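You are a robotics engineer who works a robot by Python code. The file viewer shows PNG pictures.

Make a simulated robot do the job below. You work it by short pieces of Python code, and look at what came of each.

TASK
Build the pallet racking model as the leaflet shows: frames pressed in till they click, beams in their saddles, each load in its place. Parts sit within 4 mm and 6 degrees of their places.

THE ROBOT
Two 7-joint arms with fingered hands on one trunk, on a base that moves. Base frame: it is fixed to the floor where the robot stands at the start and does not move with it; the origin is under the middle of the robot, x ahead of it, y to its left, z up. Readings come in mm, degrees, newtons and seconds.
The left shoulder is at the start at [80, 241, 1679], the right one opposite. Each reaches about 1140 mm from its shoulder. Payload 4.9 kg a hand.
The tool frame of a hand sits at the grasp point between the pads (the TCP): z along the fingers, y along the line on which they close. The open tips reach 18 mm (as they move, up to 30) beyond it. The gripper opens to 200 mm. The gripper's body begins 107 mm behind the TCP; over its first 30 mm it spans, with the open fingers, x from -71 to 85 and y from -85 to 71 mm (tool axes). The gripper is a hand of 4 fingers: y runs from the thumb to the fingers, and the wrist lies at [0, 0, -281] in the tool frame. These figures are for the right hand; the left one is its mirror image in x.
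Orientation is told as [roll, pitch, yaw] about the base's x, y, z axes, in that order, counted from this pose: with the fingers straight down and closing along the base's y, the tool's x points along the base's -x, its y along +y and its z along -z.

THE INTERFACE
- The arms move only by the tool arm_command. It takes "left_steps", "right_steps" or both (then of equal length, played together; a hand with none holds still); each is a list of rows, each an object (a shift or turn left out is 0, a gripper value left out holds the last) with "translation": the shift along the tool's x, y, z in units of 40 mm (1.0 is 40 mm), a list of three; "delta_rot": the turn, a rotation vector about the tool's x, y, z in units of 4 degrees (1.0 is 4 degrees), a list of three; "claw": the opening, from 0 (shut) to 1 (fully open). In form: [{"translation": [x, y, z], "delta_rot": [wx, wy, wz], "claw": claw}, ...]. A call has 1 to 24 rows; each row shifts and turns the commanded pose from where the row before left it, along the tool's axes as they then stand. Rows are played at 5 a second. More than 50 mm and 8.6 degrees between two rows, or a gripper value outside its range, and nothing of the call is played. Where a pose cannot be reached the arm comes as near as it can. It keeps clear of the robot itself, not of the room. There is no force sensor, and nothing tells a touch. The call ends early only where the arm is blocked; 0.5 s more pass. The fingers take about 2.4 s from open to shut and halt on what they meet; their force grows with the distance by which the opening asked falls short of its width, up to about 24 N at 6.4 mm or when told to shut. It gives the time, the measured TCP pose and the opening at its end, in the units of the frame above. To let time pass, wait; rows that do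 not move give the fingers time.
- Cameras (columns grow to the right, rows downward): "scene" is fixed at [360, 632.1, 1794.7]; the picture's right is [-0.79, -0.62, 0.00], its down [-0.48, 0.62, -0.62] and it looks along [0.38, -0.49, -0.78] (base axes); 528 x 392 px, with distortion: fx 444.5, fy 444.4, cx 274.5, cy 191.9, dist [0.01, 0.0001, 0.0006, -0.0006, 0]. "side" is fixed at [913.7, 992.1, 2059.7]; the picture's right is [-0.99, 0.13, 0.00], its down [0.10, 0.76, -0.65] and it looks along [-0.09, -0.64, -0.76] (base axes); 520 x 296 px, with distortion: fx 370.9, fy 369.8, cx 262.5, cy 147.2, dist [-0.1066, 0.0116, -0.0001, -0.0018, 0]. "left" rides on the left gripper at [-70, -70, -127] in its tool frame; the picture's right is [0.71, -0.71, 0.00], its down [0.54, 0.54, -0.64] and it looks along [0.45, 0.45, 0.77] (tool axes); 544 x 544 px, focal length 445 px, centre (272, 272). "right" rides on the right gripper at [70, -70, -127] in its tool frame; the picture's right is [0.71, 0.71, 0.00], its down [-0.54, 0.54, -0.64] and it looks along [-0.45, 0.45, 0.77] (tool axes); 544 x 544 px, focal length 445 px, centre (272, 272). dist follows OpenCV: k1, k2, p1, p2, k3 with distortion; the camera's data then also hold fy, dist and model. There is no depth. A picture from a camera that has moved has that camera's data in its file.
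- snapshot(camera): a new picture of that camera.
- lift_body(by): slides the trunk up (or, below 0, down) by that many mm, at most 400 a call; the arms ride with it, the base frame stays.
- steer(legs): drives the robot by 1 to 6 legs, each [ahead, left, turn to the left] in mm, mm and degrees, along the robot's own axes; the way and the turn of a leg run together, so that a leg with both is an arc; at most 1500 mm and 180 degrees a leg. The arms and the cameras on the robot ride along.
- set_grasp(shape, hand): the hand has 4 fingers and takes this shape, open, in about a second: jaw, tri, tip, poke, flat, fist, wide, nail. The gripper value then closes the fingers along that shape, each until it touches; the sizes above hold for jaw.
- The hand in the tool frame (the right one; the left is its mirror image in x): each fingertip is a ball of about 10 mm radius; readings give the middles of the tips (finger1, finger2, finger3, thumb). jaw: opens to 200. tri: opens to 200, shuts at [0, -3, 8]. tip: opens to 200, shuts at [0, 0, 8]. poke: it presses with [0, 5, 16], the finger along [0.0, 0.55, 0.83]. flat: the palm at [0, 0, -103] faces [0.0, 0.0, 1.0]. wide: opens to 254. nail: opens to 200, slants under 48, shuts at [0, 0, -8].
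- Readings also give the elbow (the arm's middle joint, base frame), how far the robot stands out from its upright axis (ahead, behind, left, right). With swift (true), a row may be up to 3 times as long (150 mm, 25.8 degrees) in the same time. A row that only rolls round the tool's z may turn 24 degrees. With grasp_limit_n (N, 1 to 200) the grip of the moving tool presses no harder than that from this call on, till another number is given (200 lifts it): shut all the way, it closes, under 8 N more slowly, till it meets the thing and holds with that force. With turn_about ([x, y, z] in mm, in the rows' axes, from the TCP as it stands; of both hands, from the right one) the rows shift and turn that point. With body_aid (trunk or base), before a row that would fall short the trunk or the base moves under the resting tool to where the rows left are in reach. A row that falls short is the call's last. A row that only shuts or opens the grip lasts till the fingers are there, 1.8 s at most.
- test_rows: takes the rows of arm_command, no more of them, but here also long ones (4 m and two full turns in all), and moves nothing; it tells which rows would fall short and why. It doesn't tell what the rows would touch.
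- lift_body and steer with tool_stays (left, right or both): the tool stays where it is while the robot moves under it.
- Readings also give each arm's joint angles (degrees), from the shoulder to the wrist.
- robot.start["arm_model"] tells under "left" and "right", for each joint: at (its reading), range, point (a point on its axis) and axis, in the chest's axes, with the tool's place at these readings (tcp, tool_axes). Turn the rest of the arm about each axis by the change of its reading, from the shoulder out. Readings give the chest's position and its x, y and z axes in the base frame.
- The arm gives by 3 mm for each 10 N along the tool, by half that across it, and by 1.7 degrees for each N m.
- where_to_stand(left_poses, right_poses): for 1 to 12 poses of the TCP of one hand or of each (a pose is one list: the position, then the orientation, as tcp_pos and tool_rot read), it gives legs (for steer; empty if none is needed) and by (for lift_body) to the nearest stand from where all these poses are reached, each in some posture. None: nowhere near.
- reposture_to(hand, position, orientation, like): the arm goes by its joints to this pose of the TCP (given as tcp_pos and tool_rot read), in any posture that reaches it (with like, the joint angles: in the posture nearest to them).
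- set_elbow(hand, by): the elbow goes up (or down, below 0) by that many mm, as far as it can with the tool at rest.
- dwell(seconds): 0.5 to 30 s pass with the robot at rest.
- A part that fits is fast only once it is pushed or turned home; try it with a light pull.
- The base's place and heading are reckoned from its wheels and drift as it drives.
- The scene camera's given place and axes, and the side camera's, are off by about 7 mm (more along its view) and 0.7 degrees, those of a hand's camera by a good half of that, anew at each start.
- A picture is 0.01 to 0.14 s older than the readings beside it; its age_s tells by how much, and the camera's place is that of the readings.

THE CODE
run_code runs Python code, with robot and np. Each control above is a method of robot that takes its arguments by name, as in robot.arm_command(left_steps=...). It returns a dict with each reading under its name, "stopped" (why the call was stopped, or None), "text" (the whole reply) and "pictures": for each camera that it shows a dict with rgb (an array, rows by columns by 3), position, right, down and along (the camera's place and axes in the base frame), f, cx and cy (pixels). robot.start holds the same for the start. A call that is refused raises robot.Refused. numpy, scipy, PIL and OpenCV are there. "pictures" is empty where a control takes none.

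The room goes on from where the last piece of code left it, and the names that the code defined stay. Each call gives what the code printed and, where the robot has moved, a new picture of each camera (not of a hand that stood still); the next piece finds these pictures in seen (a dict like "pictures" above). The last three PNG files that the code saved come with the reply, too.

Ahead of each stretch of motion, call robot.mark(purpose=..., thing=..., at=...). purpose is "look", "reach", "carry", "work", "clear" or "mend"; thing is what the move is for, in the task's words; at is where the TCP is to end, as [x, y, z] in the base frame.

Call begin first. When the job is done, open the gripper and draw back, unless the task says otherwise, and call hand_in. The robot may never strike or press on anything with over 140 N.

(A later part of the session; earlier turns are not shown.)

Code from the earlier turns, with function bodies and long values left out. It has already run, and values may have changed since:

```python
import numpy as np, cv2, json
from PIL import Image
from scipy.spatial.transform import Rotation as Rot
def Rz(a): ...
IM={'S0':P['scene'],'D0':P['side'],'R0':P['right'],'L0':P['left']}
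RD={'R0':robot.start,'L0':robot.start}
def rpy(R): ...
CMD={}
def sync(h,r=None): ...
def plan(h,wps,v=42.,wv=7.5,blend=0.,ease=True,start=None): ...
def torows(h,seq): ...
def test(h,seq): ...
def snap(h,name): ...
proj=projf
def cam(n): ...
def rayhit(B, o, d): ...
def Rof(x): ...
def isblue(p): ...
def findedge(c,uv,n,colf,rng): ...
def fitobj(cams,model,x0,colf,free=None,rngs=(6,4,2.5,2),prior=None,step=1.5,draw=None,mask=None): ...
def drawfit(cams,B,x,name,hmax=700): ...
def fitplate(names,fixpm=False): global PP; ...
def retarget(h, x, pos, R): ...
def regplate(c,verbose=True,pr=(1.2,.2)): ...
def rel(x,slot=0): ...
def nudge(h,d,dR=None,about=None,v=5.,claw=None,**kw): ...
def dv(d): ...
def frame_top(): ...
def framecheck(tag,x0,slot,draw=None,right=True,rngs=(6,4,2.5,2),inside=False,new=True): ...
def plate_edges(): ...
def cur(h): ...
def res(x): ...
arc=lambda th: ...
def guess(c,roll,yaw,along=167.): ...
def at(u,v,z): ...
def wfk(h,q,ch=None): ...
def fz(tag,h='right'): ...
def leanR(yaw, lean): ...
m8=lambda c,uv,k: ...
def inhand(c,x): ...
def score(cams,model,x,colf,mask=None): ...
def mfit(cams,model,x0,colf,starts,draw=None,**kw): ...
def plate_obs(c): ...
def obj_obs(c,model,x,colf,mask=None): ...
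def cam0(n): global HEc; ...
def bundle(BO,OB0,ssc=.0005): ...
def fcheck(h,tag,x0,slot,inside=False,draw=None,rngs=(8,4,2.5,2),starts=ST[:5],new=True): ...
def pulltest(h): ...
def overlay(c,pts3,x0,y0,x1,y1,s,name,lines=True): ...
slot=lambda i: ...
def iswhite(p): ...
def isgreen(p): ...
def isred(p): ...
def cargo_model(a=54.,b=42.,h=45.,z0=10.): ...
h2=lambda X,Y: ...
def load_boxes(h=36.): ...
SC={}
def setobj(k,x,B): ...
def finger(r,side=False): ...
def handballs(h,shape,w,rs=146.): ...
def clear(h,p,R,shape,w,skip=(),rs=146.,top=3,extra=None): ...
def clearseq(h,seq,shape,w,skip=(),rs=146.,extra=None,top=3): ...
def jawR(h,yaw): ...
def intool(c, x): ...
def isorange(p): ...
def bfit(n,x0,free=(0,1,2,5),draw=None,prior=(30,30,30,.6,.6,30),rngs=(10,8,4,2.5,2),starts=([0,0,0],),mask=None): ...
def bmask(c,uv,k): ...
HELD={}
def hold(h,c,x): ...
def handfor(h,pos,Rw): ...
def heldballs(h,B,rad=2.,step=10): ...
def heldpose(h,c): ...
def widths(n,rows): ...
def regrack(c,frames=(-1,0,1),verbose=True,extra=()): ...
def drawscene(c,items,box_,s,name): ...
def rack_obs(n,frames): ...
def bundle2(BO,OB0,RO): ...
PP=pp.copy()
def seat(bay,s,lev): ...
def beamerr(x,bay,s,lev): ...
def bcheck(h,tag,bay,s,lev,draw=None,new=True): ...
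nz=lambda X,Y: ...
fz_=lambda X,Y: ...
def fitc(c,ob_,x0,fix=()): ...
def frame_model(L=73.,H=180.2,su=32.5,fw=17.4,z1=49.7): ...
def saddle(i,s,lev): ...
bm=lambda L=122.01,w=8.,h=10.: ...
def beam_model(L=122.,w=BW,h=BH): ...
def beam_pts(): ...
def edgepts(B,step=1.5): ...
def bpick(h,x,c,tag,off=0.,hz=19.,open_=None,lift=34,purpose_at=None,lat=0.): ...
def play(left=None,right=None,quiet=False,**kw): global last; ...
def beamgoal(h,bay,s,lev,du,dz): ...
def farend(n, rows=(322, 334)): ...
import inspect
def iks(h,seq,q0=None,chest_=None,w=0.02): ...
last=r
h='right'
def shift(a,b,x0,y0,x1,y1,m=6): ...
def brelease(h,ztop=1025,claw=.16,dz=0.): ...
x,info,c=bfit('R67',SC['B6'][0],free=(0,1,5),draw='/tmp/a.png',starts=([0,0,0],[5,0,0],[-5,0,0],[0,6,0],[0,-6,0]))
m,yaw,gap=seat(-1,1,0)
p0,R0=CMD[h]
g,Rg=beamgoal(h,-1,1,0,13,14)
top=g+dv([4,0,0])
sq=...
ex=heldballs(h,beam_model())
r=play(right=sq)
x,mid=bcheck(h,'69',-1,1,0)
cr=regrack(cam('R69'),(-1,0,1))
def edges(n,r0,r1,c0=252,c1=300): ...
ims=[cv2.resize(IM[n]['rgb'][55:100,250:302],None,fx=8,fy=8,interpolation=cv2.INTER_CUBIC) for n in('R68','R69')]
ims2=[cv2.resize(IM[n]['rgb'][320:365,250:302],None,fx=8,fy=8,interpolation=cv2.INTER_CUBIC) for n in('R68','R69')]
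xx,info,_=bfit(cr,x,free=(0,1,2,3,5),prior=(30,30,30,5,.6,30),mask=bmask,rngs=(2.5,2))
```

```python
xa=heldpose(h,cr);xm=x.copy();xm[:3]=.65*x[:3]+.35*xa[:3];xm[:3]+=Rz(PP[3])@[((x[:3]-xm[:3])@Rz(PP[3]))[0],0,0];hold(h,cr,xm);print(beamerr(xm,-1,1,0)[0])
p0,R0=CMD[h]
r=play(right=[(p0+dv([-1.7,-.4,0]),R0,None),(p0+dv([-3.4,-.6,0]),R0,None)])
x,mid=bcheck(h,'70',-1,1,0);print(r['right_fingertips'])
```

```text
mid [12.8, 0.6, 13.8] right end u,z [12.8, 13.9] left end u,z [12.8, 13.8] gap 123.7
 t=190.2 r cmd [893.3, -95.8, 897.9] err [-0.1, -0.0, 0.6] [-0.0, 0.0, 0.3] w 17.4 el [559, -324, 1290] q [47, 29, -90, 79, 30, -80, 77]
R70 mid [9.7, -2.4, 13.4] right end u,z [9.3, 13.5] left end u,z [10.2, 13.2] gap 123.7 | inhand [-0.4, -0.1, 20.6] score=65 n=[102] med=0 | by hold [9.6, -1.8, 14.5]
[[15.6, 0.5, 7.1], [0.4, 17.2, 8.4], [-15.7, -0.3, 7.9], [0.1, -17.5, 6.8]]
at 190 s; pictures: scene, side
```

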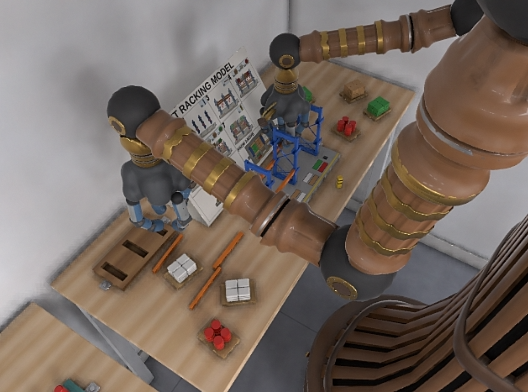

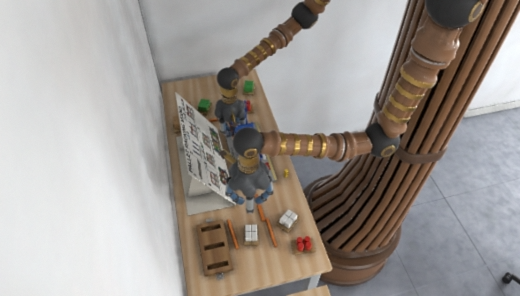

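```python
cr=regrack(cam('R70'),(-1,0,1))
Image.fromarray(np.hstack([IM['R69']['rgb'][:,100:400],IM['R70']['rgb'][:,100:400]])).resize((1200,1088),Image.BICUBIC).save('/tmp/a.png')
drawscene(cr,[SC['frame0'],SC['frame-1']],(100,0,400,544),2,'/tmp/b.png')
for n in ('R61','R62','R63','R64','R65','R69','R70'):
    c_=regrack(cam(n),(-1,0,1),False);print(n,'true-cmd',((c_['tp']-RD[n]['cmd'][0])@Rz(PP[3])).round(1),'read-cmd',((np.array(RD[n]['right_tcp_pos'])-RD[n]['cmd'][0])@Rz(PP[3])).round(1),RD[n]['right_joint angles'],RD[n]['chest position'])
```

```text
rack [77, 278, 182] [-0.8, 0.35, 1.17, -0.11, -0.15, -0.18] [0.32, 0.55, 0.43]
R61 true-cmd [0.  1.2 2.8] read-cmd [-0.2  1.2  0.9] [25.4, 30.5, -83.0, 73.5, 30.8, -79.1, 87.1] [307.0, 51.1, 1678.3]
R62 true-cmd [-0.2  0.1  2. ] read-cmd [1.9 0.4 1.7] [26.8, 30.3, -84.5, 74.3, 30.7, -79.1, 87.9] [306.9, 51.1, 1678.3]
R63 true-cmd [-1.  1.  2.] read-cmd [-1.3  1.5  1.2] [27.7, 29.6, -85.0, 75.3, 30.0, -79.5, 88.1] [306.7, 51.0, 1678.3]
R64 true-cmd [-0.7  0.4  1.2] read-cmd [-0.5  0.1  0.2] [27.9, 29.2, -85.2, 74.9, 29.6, -78.9, 87.9] [306.8, 51.1, 1678.3]
R65 true-cmd [-0.9  0.   1.1] read-cmd [-0.8  0.9  0.7] [27.2, 29.0, -84.8, 73.4, 29.6, -77.9, 87.6] [306.7, 51.0, 1678.3]
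R69 true-cmd [-0.5  1.4  1.6] read-cmd [0.1 0.5 1.2] [46.1, 29.6, -89.8, 78.1, 30.0, -79.6, 76.8] [306.8, 50.4, 1678.3]
R70 true-cmd [-0.3 -0.3  2.2] read-cmd [-0.1 -0.   0.6] [47.2, 29.3, -90.4, 78.8, 29.7, -79.8, 76.6] [306.8, 50.3, 1678.3]
at 190 s; pictures: a.png, b.png
```

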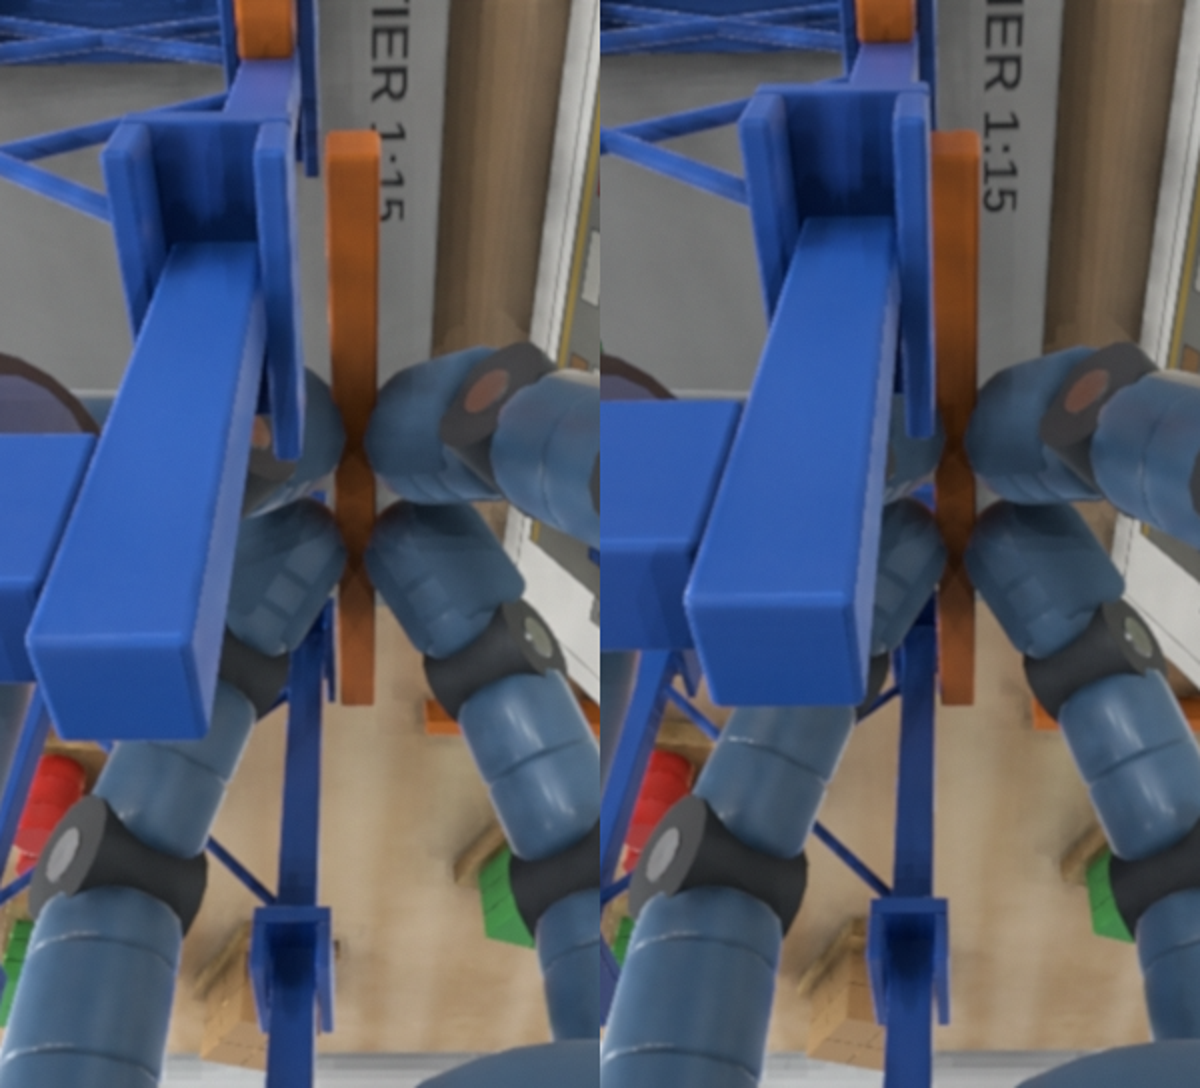

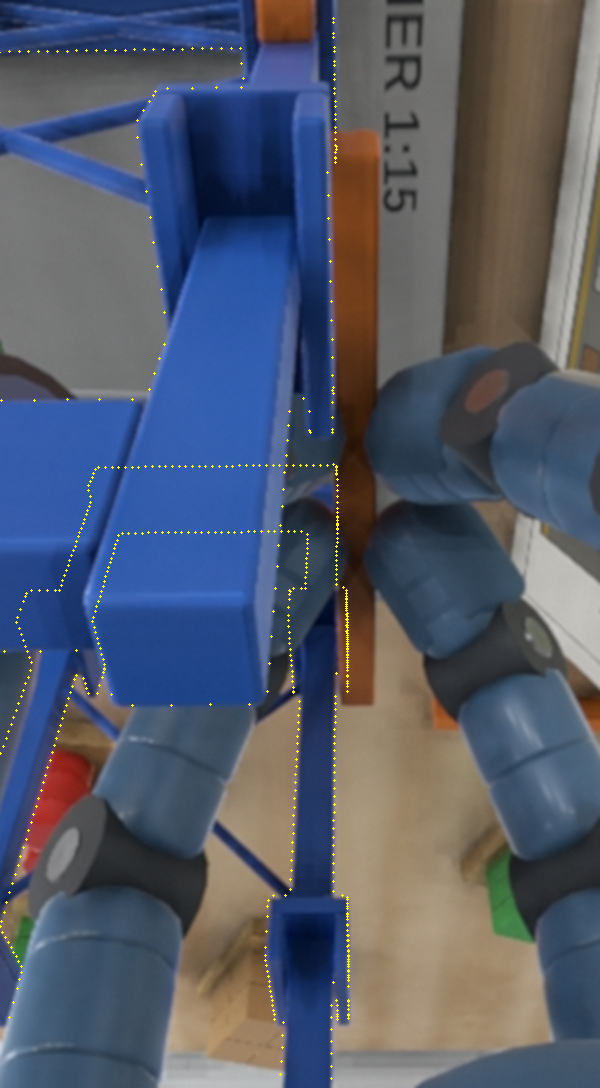

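```python
p0,R0=CMD[h]
r=play(right=[(p0+dv([-.8,.8,0]),R0,None)])
x,mid=bcheck(h,'71',-1,1,0);print(r['right_fingertips'])
```

```text
t=190.8 r cmd [892.4, -95.1, 897.9] err [-0.0, 1.1, 0.7] [-0.1, 0.1, 0.3] w 17.4 el [559, -321, 1288] q [47, 29, -90, 79, 30, -80, 77]
R71 mid [8.6, -1.6, 12.8] right end u,z [8.5, 13.4] left end u,z [8.7, 12.3] gap 123.7 | inhand [-0.2, -0.2, 20.4] score=59 n=[74] med=0. | by hold [8.7, -1.1, 13.8]
[[15.6, 0.5, 7.1], [0.4, 17.2, 8.4], [-15.7, -0.3, 7.9], [0.1, -17.5, 6.8]]
at 191 s; pictures: scene, side
```

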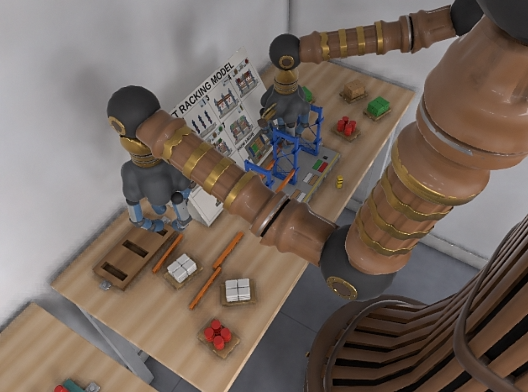

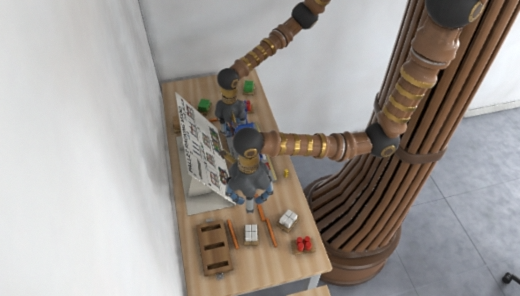

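```python
p0,R0=CMD[h]
r=play(right=[(p0+dv([-.2,1.1,0]),R0,None),(p0+dv([-2.2,1.1,0]),R0,None),(p0+dv([-4.5,1.1,0]),R0,None)])
x,mid=bcheck(h,'72',-1,1,0);print(r['right_fingertips'])
Image.fromarray(IM['R72']['rgb'][:420,150:400]).resize((625,1050),Image.BICUBIC).save('/tmp/a.png')
```

```text
t=191.9 r cmd [887.9, -94.5, 897.9] err [-0.4, 0.2, 1.4] [-0.1, 0.1, 0.3] w 17.4 el [557, -325, 1287] q [48, 29, -92, 80, 30, -80, 77]
R72 mid [3.7, 0.9, 13.7] right end u,z [3.6, 13.7] left end u,z [3.9, 13.7] gap 123.7 | inhand [-0.3, -0.7, 19.4] score=0 n=[0] med=0.00 | by hold [3.7, 0.9, 13.7]
[[15.6, 0.5, 7.1], [0.4, 17.2, 8.4], [-15.7, -0.3, 7.9], [0.1, -17.5, 6.8]]
at 192 s; pictures: scene, right, side, a.png
```

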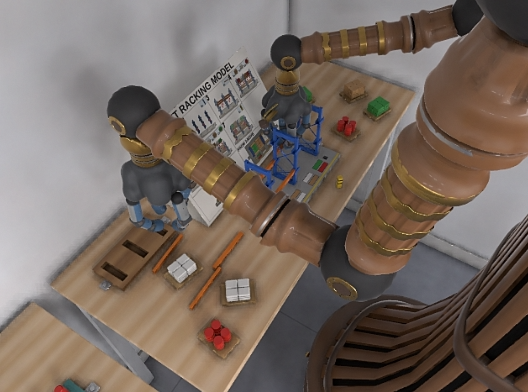

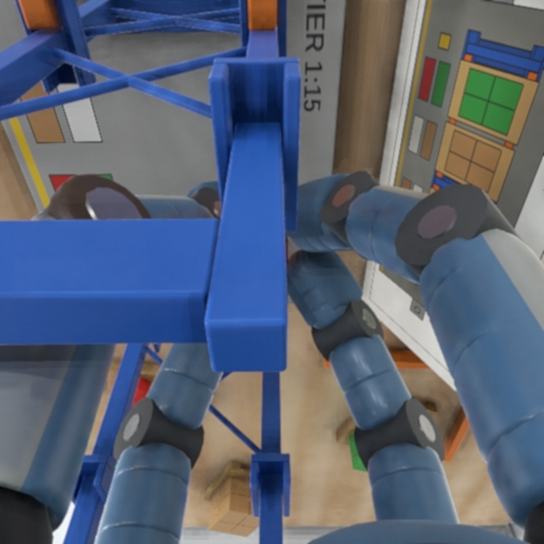

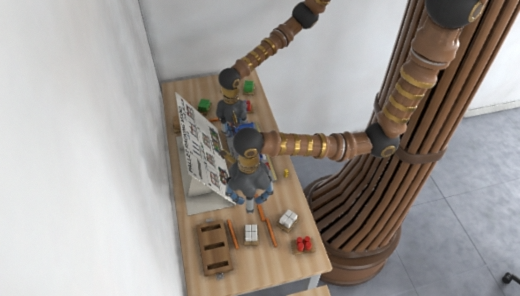

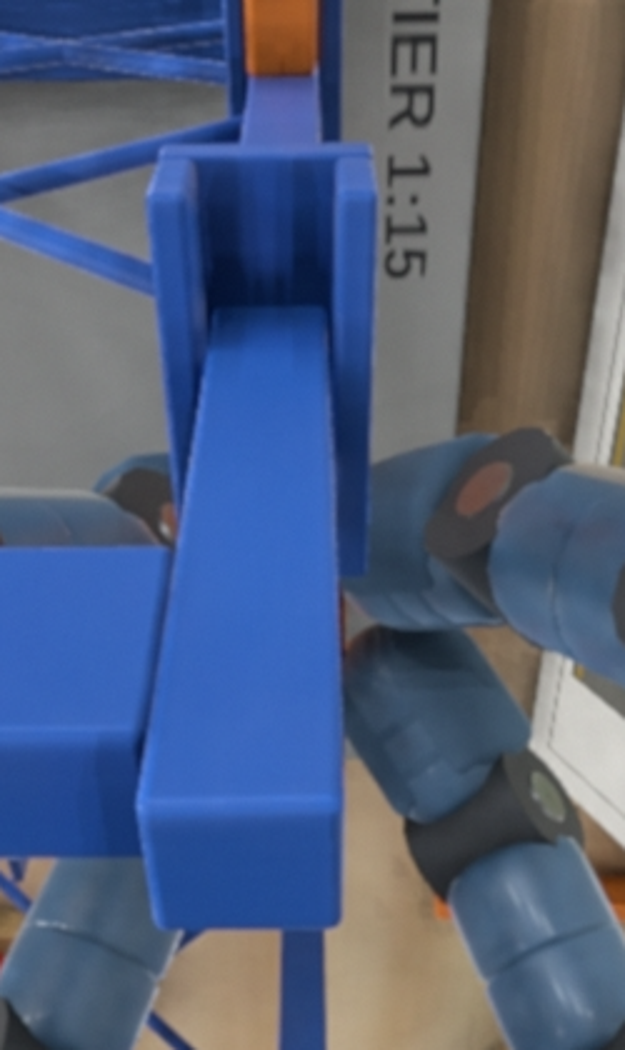

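```python
p0,R0=CMD[h]
r=play(right=[(p0+dv([-2.4,-.1,-1.0]),R0,None),(p0+dv([-3.7,-.2,-3.5]),R0,None)])
x,mid=bcheck(h,'73',-1,1,0);print(r['right_fingertips'])
if abs(mid[0])<1.3:
    p0,R0=CMD[h];du=-mid[0]*.8;n_=mid[2]-1.2
    r=play(right=[(p0+dv([du,0,-n_*f]),R0,None) for f in(.25,.6,1)])
    x,mid=bcheck(h,'74',-1,1,0);print(r['right_fingertips'])
```

```text
t=192.6 r cmd [884.2, -95.1, 894.4] err [-0.7, -0.5, 0.4] [-0.1, 0.1, 0.3] w 17.4 el [553, -327, 1287] q [49, 29, -92, 80, 29, -80, 77]
R73 mid [-0.1, 0.2, 10.0] right end u,z [-0.4, 10.0] left end u,z [0.1, 10.0] gap 123.7 | inhand [-0.3, -0.7, 19.4] score=0 n=[0] med=0.00 | by hold [-0.1, 0.2, 10.0]
[[15.6, 0.5, 7.1], [0.4, 17.2, 8.4], [-15.7, -0.3, 7.9], [0.1, -17.5, 6.8]]
 t=193.7 r cmd [884.3, -95.1, 885.6] err [0.2, 0.3, 1.0] [-0.1, 0.1, 0.3] w 17.6 el [553, -324, 1286] q [48, 29, -92, 78, 29, -78, 77]
R74 mid [0.6, -0.1, 1.3] right end u,z [0.3, 1.9] left end u,z [0.9, 0.7] gap 123.7 | inhand [-0.3, -0.7, 19.4] score=0 n=[0] med=0.00 | by hold [0.6, -0.1, 1.3]
[[16.1, -0.1, 7.8], [0.4, 17.2, 8.4], [-16.6, 0.3, 6.7], [0.1, -17.5, 6.8]]
at 194 s; pictures: scene, right, side
```

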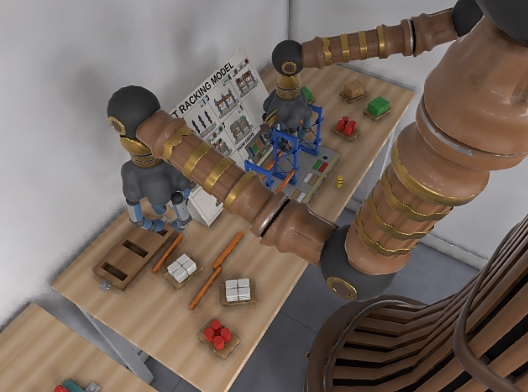

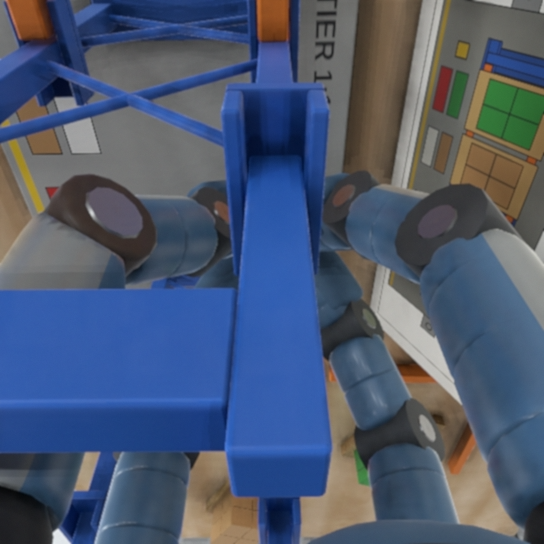

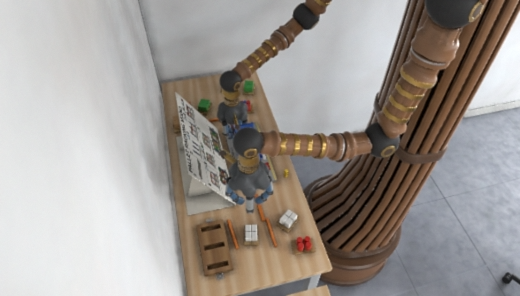

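```python
r=brelease(h,1020,dz=-.3)
snap(h,'R75');cr=regrack(cam('R75'))
m,yaw,gap=seat(-1,1,0);xb=np.r_[m,0,0,yaw]
x,info,_=bfit(cr,xb,free=(0,1,5),rngs=(3,2,2));print(beamerr(x,-1,1,0)[0],info)
drawscene(cr,[(xb,beam_model())],(230,0,330,240),4.5,'/tmp/a.png')
```

```text
t=195.0 r cmd [884.3, -95.1, 885.3] err [0.1, 0.3, 1.4] [-0.1, 0.1, 0.3] w 30.9 el [553, -323, 1288] q [48, 29, -92, 78, 29, -78, 77]
 t=196.7 r cmd [884.3, -95.1, 1020.0] err [-0.9, 0.7, 1.7] [-0.1, -0.0, 0.3] w 30.9 el [556, -355, 1302] q [53, 32, -92, 97, 32, -95, 81]
  rack [135, 382, 122] [-0.59, -1.0, 0.52, 0.18, -0.21, -0.18] [0.14, 0.52, 0.56]
mid [0.1, -0.5, 0.0] right end u,z [-0.5, 0.0] left end u,z [0.7, 0.0] gap 123.7 score=108 n=[159] med=0.49px sig=[0.04, 0.12, 0.0, 0.0, 0.0, 0.06]
at 197 s; pictures: scene, right, side, a.png
```

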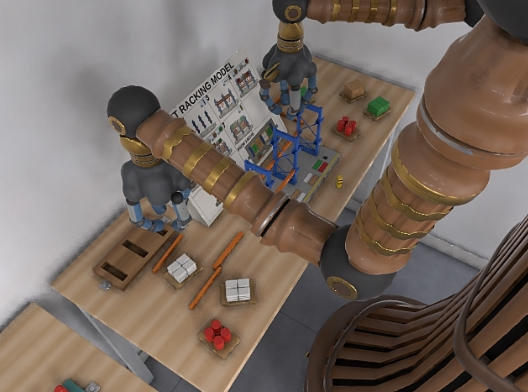

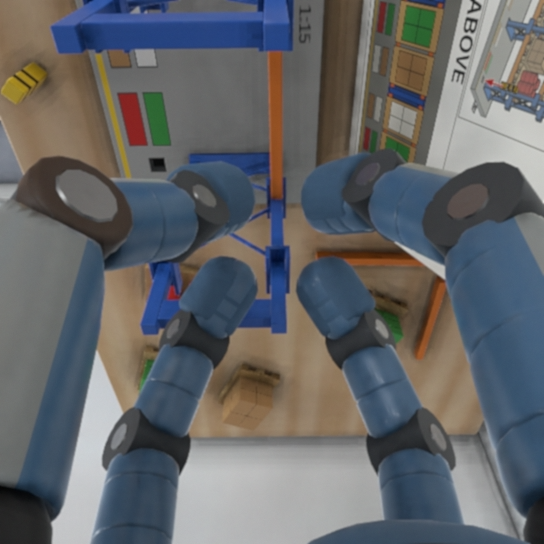

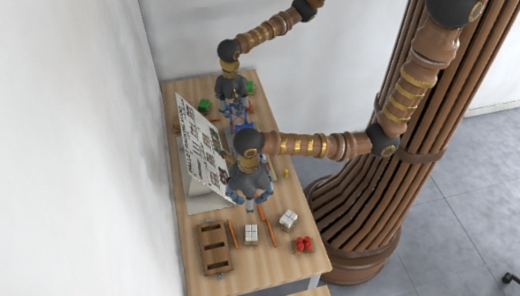

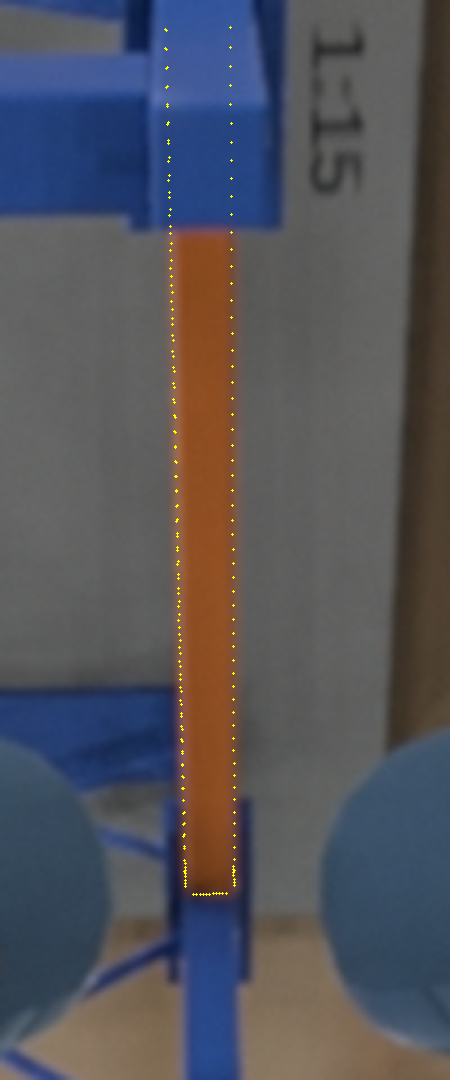

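```python
setobj('beamRR0',xb,beam_model())
cr=regrack(cam('R75'),verbose=False)
x7,info,_=bfit(cr,SC['B7'][0],free=(0,1,5),starts=([0,0,0],[5,0,0],[-5,0,0],[0,6,0],[0,-6,0]));print(x7.round(1),info)
print(SC['leaflet'][1],last['stands out'],last['trunk travel left (down, up)'])
Rr=jawR('right',4.7)
for off in(0,-10,-20):
    g=np.array([1003.8+off,-253.6,818.7]);print(off,clear(h,g,Rr,'jaw',36,skip=('table','B7'),top=4),clear(h,g+[0,0,48],Rr,'jaw',36,skip=('table','B7'),top=2))
# leaflet's right edge in the pictures
def lfpts(): 
    x,B=SC['leaflet'];b=B[0]
    return [x[:3]+Rof(x)@[b[0][0],b[0][1],z] for z in np.linspace(b[0][2],b[1][2],12)]
im=[]
for n in('R25','R75'):
    c_=cam(n);I=c_['rgb'].copy()
    for u_,v_ in proj(c_,np.array(lfpts())): cv2.circle(I,(int(u_),int(v_)),2,(255,0,255),-1)
    im.append(I)
Image.fromarray(np.hstack(im)).save('/tmp/a.png')
```

```text
[1003.8 -255.7  799.7    0.     0.    94.4] score=68 n=[83] med=0.25px sig=[0.14, 0.08, 0.0, 0.0, 0.0, 0.17]
[[[   0. -211.    0.]
  [   4.  212.  302.]]] [656.0, 300.0, 377.0, 496.0] [-696.0, 144.0]
0 [(4.1, 'leaflet', 'f[0, 1]0'), (18.2, 'g2', 'f[-1, 0]2'), (24.6, 'plate', 'f[1, 0]2'), (32.5, 'B8', 'f[-1, 0]1')] [(2.9, 'leaflet', 'f[0, 1]0'), (35.0, 'g2', 'f[0, -1]2')]
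-10 [(3.0, 'leaflet', 'f[0, 1]0'), (14.2, 'g2', 'f[-1, 0]2'), (23.6, 'plate', 'f[1, 0]2'), (41.2, 'B8', 'f[-1, 0]1')] [(0.2, 'leaflet', 'f[0, 1]0'), (33.4, 'g2', 'f[-1, 0]2')]
-20 [(1.2, 'leaflet', 'f[0, 1]0'), (12.4, 'g2', 'f[-1, 0]2'), (22.5, 'plate', 'f[1, 0]2'), (41.0, 'frame-1', 'f[1, 0]0')] [(-1.1, 'leaflet', 'f[0, 1]0'), (32.6, 'g2', 'f[-1, 0]2')]
at 197 s; pictures: a.png
```

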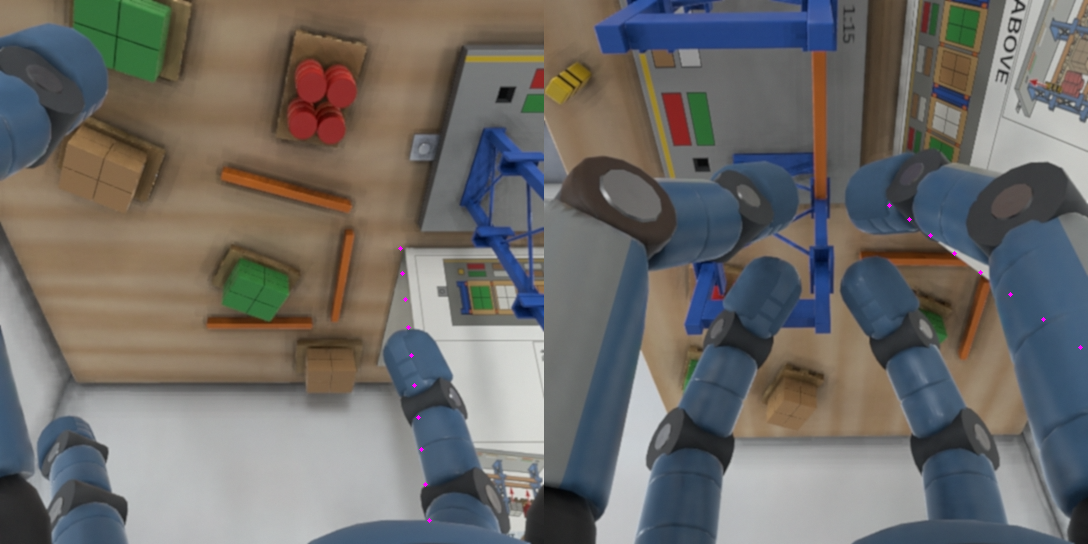

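```python
setobj('B7',x7,beam_model())
p0,R0=CMD[h];Rr=jawR('right',4.4);g=np.array([1004.5,-260,866])
sq=plan(h,[([p0[0]+10,p0[1]-40,1032],Rz(15)@R0,.18),([935,-240,1032],Rz(65)@R0),([995,-268,1010],Rr)],v=[32,40,36],wv=8,blend=.6)
print(len(sq),clearseq(h,sq,'jaw',36,top=4),test(h,sq)[:300])
robot.mark(purpose='reach',thing='beam',at=g.tolist())
r=play(right=sq)
r=robot.lift_body(by=-70);last=r;print(r['stopped'],r['right_tcp_pos'],r['left_tcp_pos'],r['chest position'],CMD['left'][0],CMD['right'][0])
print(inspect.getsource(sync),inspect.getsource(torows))
```

```text
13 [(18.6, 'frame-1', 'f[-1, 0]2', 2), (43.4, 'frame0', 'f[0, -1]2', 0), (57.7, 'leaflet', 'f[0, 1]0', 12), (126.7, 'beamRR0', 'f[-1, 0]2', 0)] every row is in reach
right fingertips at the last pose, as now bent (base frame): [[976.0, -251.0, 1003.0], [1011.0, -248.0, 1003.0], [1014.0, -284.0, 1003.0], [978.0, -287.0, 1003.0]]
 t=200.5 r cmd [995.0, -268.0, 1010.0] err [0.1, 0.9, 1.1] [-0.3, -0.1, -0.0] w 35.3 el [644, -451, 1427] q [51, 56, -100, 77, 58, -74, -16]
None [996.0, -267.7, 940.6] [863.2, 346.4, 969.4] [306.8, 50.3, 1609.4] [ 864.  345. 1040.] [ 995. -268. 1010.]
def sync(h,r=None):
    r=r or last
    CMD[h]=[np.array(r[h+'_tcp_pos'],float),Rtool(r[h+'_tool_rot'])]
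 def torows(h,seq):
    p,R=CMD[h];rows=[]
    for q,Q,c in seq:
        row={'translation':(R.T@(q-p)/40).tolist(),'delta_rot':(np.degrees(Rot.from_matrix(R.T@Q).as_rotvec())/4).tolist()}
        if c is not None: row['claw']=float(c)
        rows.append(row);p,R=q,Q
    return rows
at 202 s; pictures: scene, right, left, side
```

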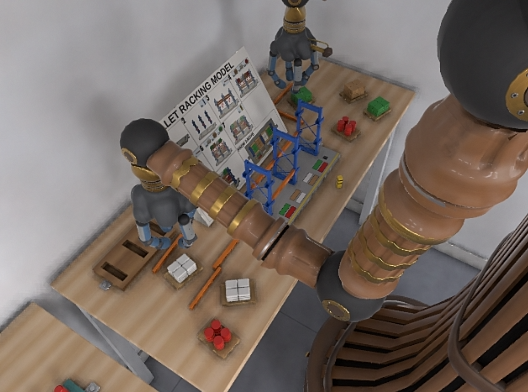

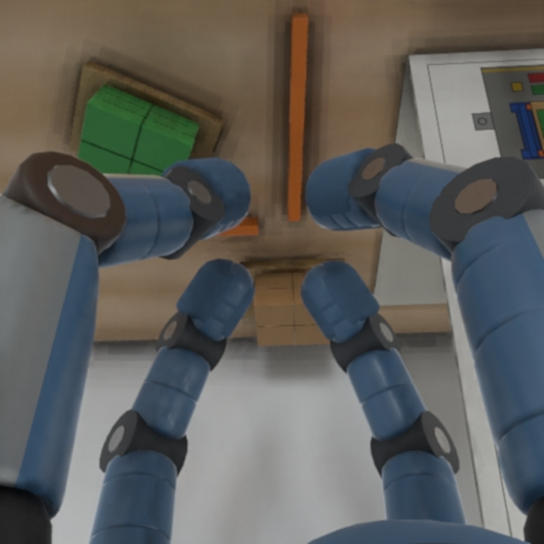

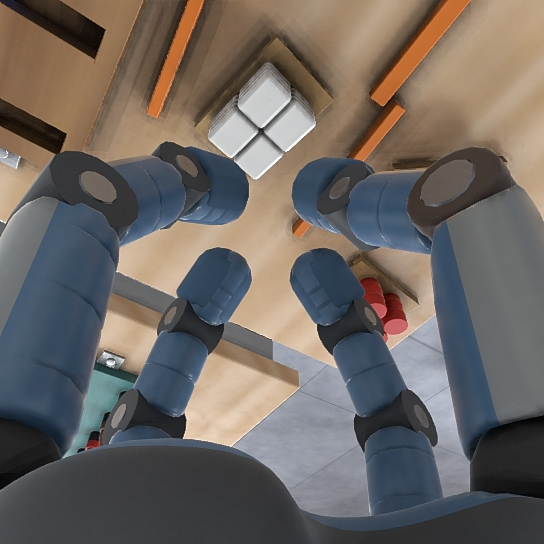

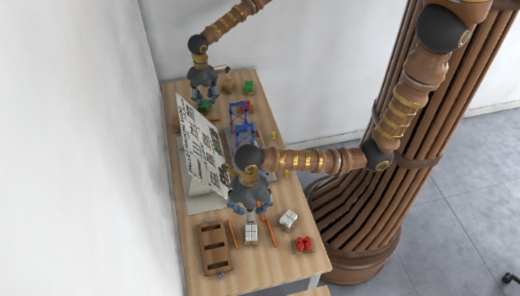

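```python
for k in CMD: CMD[k][0]=CMD[k][0]+[0,0,-70]
chest=np.array(last['chest position'])
snap('right','R76');snap('left','L76')
x,info,c=bfit('R76',SC['B7'][0],free=(0,1,5),starts=([0,0,0],[5,0,0],[-5,0,0],[0,4,0],[0,-4,0]));print(x.round(1),info,intool(c,x))
I=c['rgb'].copy()
for u_,v_ in proj(c,np.array(lfpts())): cv2.circle(I,(int(u_),int(v_)),2,(255,0,255),-1)
Image.fromarray(I).resize((1088,1088),Image.BICUBIC).save('/tmp/a.png')
setobj('B7',x,beam_model())
Rr=CMD[h][1];g=np.array([x[0]+.4,x[1]-5,866])
sq=plan(h,[(g,Rr)],v=24);print(clearseq(h,sq,'jaw',36))
r=play(right=sq);snap(h,'R77')
x,info,c=bfit('R77',x,free=(0,1,5),starts=([0,0,0],[3,0,0],[-3,0,0]));print(x.round(1),info,intool(c,x))
```

```text
[1003.1 -255.   799.7    0.     0.    94.6] score=139 n=[161] med=0.23px sig=[0.05, 0.03, 0.0, 0.0, 0.0, 0.04] [-12.1, 7.7, 141.1]
[(9.1, 'leaflet', 'f[0, 1]0', 3), (30.5, 'g2', 'f[0, -1]2', 4), (38.2, 'B7', 'f[0, 1]2', 4)]
 t=203.6 r cmd [1003.5, -260.0, 866.0] err [-0.3, 1.3, 0.4] [-0.3, -0.1, -0.0] w 35.3 el [656, -406, 1330] q [45, 53, -100, 64, 58, -67, -20]
[1002.3 -254.2  799.7    0.     0.    94.4] score=112 n=[182] med=0.50px sig=[0.05, 0.03, 0.0, 0.0, 0.0, 0.03] [-5.0, -0.8, 67.8]
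at 204 s; pictures: scene, right, side, a.png
```

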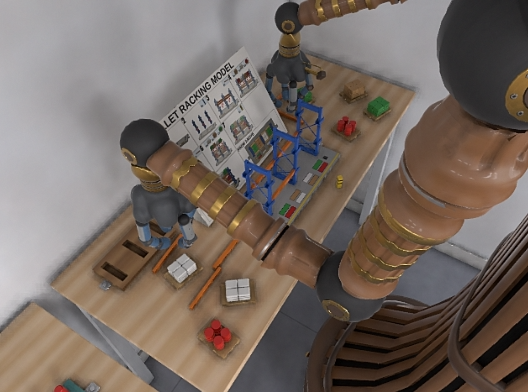

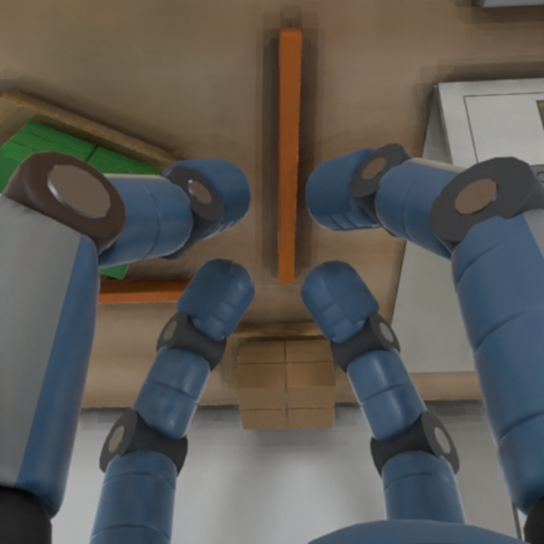

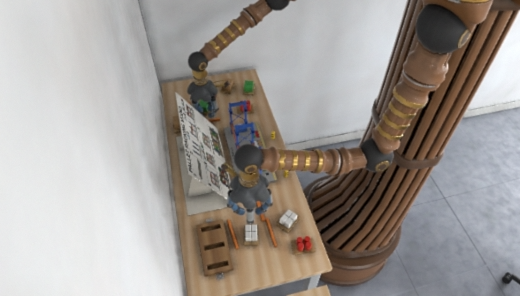

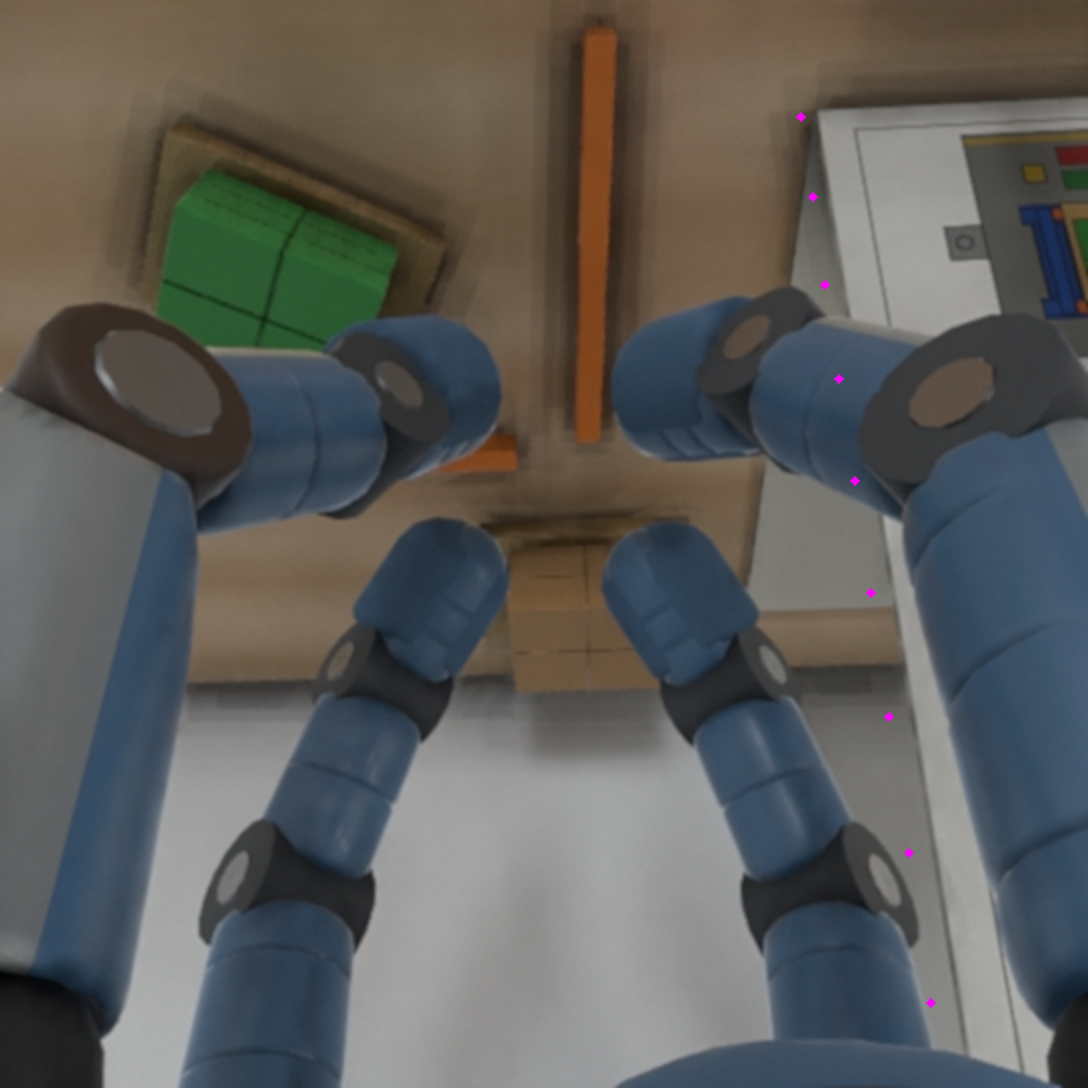

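```python
m,yaw,gap=seat(-1,-1,0)
robot.mark(purpose='reach',thing='beam',at=[1002.5,-255,818.7])
xh=bpick(h,x,c,'78',hz=20.3,purpose_at=m+[0,0,19]);del SC['B7']
print(HELD[h][0].round(2),Rot.from_matrix(HELD[h][1]).as_euler('xyz',degrees=True).round(2))
p0,R0=CMD[h]
FLIP=0
for FLIP in(2,1):
    g,Rg=beamgoal(h,-1,-1,0,-13,14);print(FLIP,g,rpy(Rg))
    if abs(rpy(Rg)[2]+128)<20: break
FLIP=0
top=g+dv([-4,0,0]);top[2]=1032
sq=plan(h,[([p0[0]-25,p0[1]-10,930],R0),([p0[0]-85,p0[1]+20,1032],Rz(-40)@R0),(top+[0,0,3],Rg),(g+dv([-4,0,45]),Rg),(g,Rg)],v=[30,38,42,32,16],blend=.6)
ex=heldballs(h,beam_model())
print(len(sq),clearseq(h,sq,'jaw',15,extra=ex,top=6))
o=iks(h,sq);print([ (q.round().tolist(),round(e,1)) for q,e,el in o[::4]])
```

```text
t=205.1 r cmd [1002.3, -255.0, 818.5] err [2.5, 0.6, 0.3] [-0.2, 0.1, 0.1] w 35.7 el [667, -376, 1315] q [40, 50, -98, 55, 58, -62, -24]
 t=207.7 r cmd [1002.3, -255.0, 852.5] err [1.8, 0.0, -0.4] [-0.3, -0.0, 0.1] w 13.5 el [658, -399, 1324] q [43, 52, -100, 62, 58, -66, -21]
w 11.7 13.5 [[15.6, 1.1, 7.9], [1.4, 17.5, 7.6], [-15.9, -0.1, 7.6], [-0.5, -15.9, 8.3]] dyaw 0.4
[1003.9, -253.8, 833.1, 0.0, 0.0, 94.4] [-0.5, -0.0, 19.6] score=95 n=[126] med=0.27px sig=
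[ 0.42  0.35 19.63] [-179.98    0.2    45.5 ]
2 [ 805.61866567 -103.70003494  899.73533494] [-1.27490685e-01 -1.57852893e-01 -1.27800004e+02]
22 [(5.2, 'frame-1', 'held', 21), (5.3, 'frame0', 'held', 21), (8.1, 'leaflet', 'f[0, 1]0', 0), (11.6, 'beamLF0', 'held', 21), (33.7, 'g2', 'f[-1, 0]2', 0), (38.2, 'B8', 'held', 0)]
[([45.0, 52.0, -100.0, 64.0, 58.0, -67.0, -21.0], np.float64(0.0)), ([56.0, 55.0, -101.0, 85.0, 55.0, -78.0, -2.0], np.float64(0.0)), ([62.0, 52.0, -97.0, 100.0, 51.0, -91.0, 32.0], np.float64(0.0)), ([64.0, 41.0, -99.0, 111.0, 41.0, -101.0, 65.0], np.float64(0.0)), ([68.0, 32.0, -105.0, 112.0, 32.0, -102.0, 84.0], np.float64(0.0)), ([69.0, 30.0, -110.0, 102.0, 29.0, -91.0, 82.0], np.float64(0.0))]
at 208 s; pictures: scene, right, side
```

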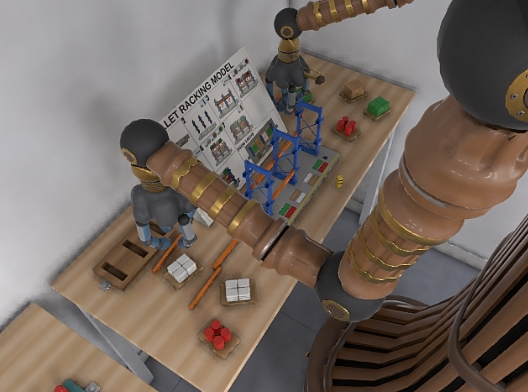

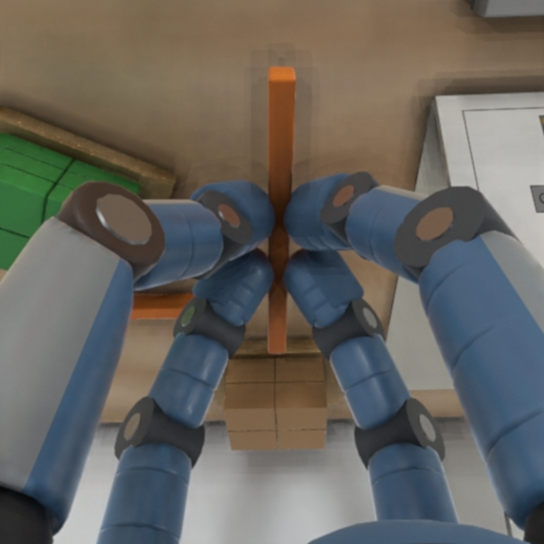

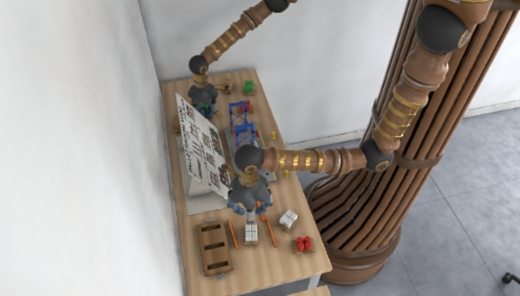

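```python
g=g+dv([1.5,-.8,-1]);top=g+dv([-5,0,0]);top[2]=1032
sq=plan(h,[([p0[0]-25,p0[1]-10,930],R0),([p0[0]-85,p0[1]+20,1032],Rz(-40)@R0),(top+[0,0,3],Rg),(g+dv([-5,0,45]),Rg),(g,Rg)],v=[30,38,42,32,16],blend=.6)
r=play(right=sq)
x,mid=bcheck(h,'79',-1,-1,0);print(r['right_fingertips'])
cr=regrack(cam('R79'),(-1,0,1))
drawscene(cr,[SC['frame0'],SC['frame-1'],(x,beam_model()),SC['beamRR0'],SC['beamLF0'],SC['beamLR0']],(200,0,544,400),2.6,'/tmp/a.png')
```

```text
t=212.5 r cmd [807.2, -104.3, 898.7] err [0.3, 0.5, -0.0] [-0.1, -0.1, 0.3] w 14.0 el [510, -391, 1229] q [66, 33, -111, 102, 31, -89, 85]
R79 mid [-11.7, -1.4, 12.5] right end u,z [-11.5, 12.8] left end u,z [-11.9, 12.2] gap 123.6 | inhand [-0.7, 0.7, 21.0] score=90 n=[109] med=0 | by hold [-12.0, -0.7, 13.9]
[[15.6, 1.1, 7.9], [0.0, 17.8, 7.5], [-15.5, 0.0, 8.4], [-0.5, -15.9, 8.3]]
  rack [104, 222, 130] [-1.04, 0.35, 0.07, -0.11, -0.22, -0.44] [0.35, 0.83, 0.56]
at 213 s; pictures: scene, right, side, a.png
```

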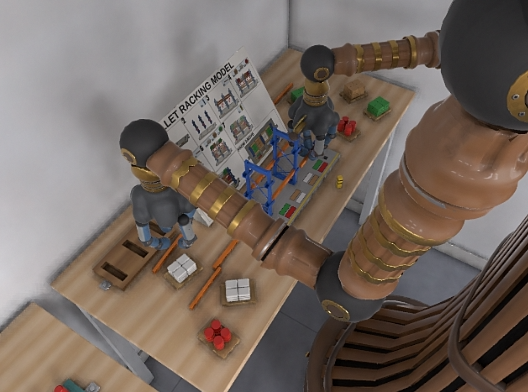

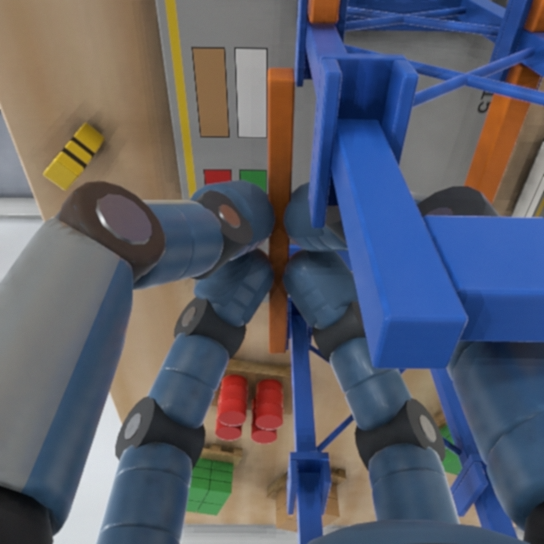

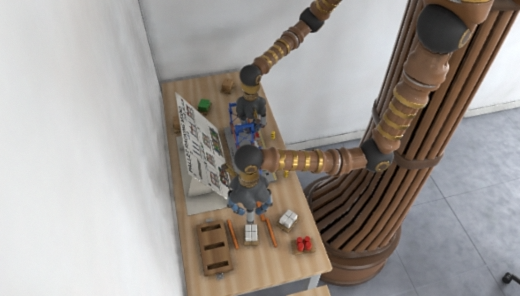

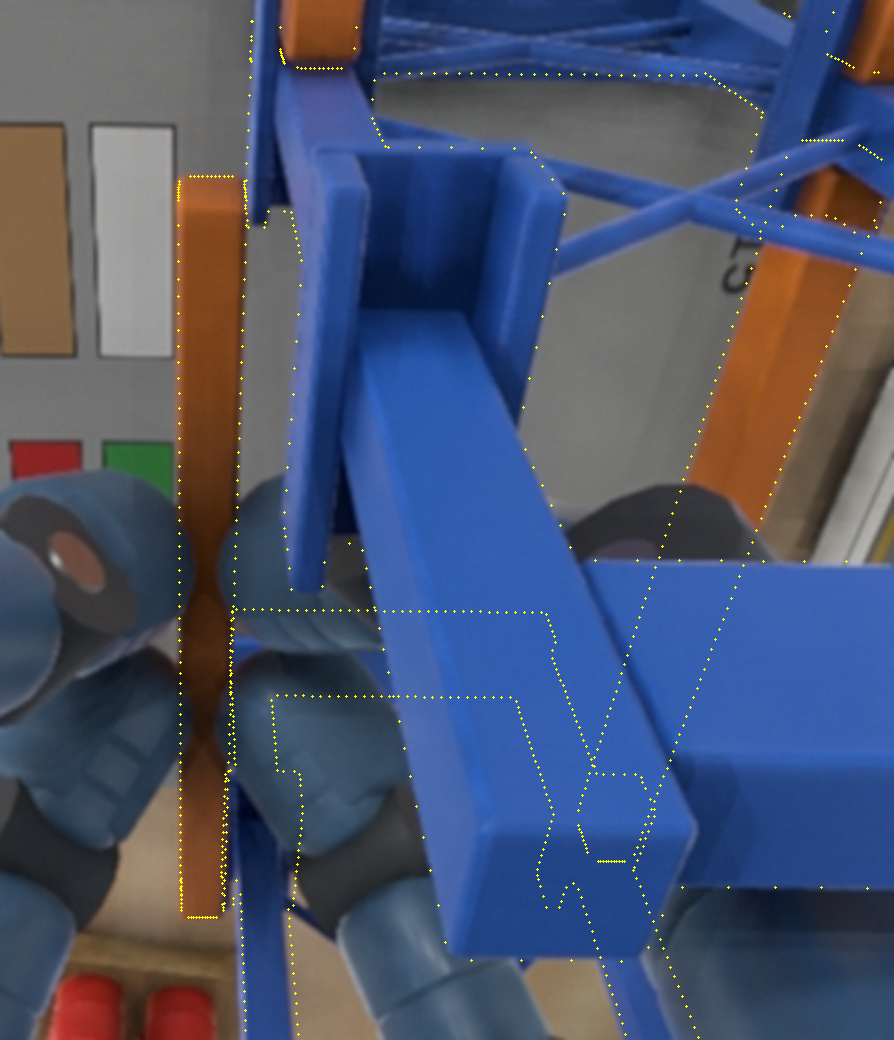

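```python
xa=heldpose(h,cr);xm=x.copy();xm[:3]=.65*x[:3]+.35*xa[:3];xm[:3]+=Rz(PP[3])@[((x[:3]-xm[:3])@Rz(PP[3]))[0],0,0];hold(h,cr,xm);print(beamerr(xm,-1,-1,0)[0])
p0,R0=CMD[h]
r=play(right=[(p0+dv([1.2,.6,0]),R0,None),(p0+dv([2.4,.8,0]),R0,None)])
x,mid=bcheck(h,'80',-1,-1,0);print(r['right_fingertips'],farend('R80',(338,348)))
```

```text
mid [-11.7, -1.2, 13.0] right end u,z [-11.5, 13.3] left end u,z [-11.9, 12.7] gap 123.6
 t=213.5 r cmd [809.5, -103.2, 898.7] err [-0.3, 1.0, 0.7] [-0.0, -0.1, 0.3] w 14.0 el [510, -387, 1224] q [66, 33, -110, 101, 31, -89, 84]
R80 mid [-9.1, -0.5, 12.9] right end u,z [-8.4, 13.1] left end u,z [-9.7, 12.7] gap 123.6 | inhand [-0.8, 0.7, 20.9] score=75 n=[102] med=0 | by hold [-9.1, -0.2, 13.3]
[[15.6, 1.1, 7.9], [0.0, 17.8, 7.5], [-15.5, 0.0, 8.4], [-0.5, -15.9, 8.3]] [269.2, 285.0]
at 214 s; pictures: scene, side
```

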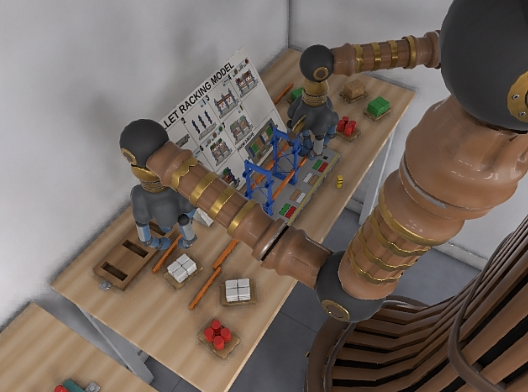

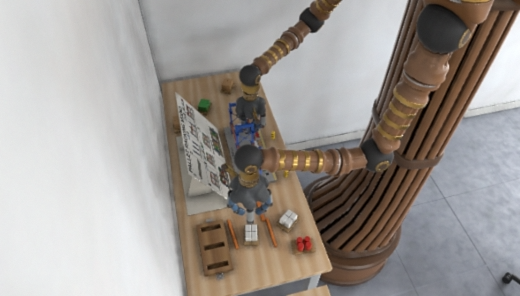

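```python
p0,R0=CMD[h];R1=Rz(-.4)@R0
r=play(right=[(p0+dv([2,.2,0]),R1,None),(p0+dv([4.5,.2,0]),R1,None)])
x,mid=bcheck(h,'81',-1,-1,0);print(r['right_fingertips'],farend('R81',(338,348)))
```

```text
t=214.2 r cmd [813.9, -102.5, 898.7] err [-0.6, -0.6, 0.7] [-0.0, -0.1, 0.2] w 14.0 el [513, -387, 1226] q [65, 33, -110, 101, 31, -89, 84]
R81 mid [-5.2, -0.5, 12.9] right end u,z [-5.6, 13.1] left end u,z [-4.8, 12.7] gap 123.6 | inhand [-0.8, 0.4, 20.6] score=67 n=[92] med=0. | by hold [-5.3, -0.6, 13.0]
[[15.6, 1.1, 7.9], [0.0, 17.8, 7.5], [-15.5, 0.0, 8.4], [-0.5, -15.9, 8.3]] [268.9, 285.6]
at 214 s; pictures: scene, right, side
```

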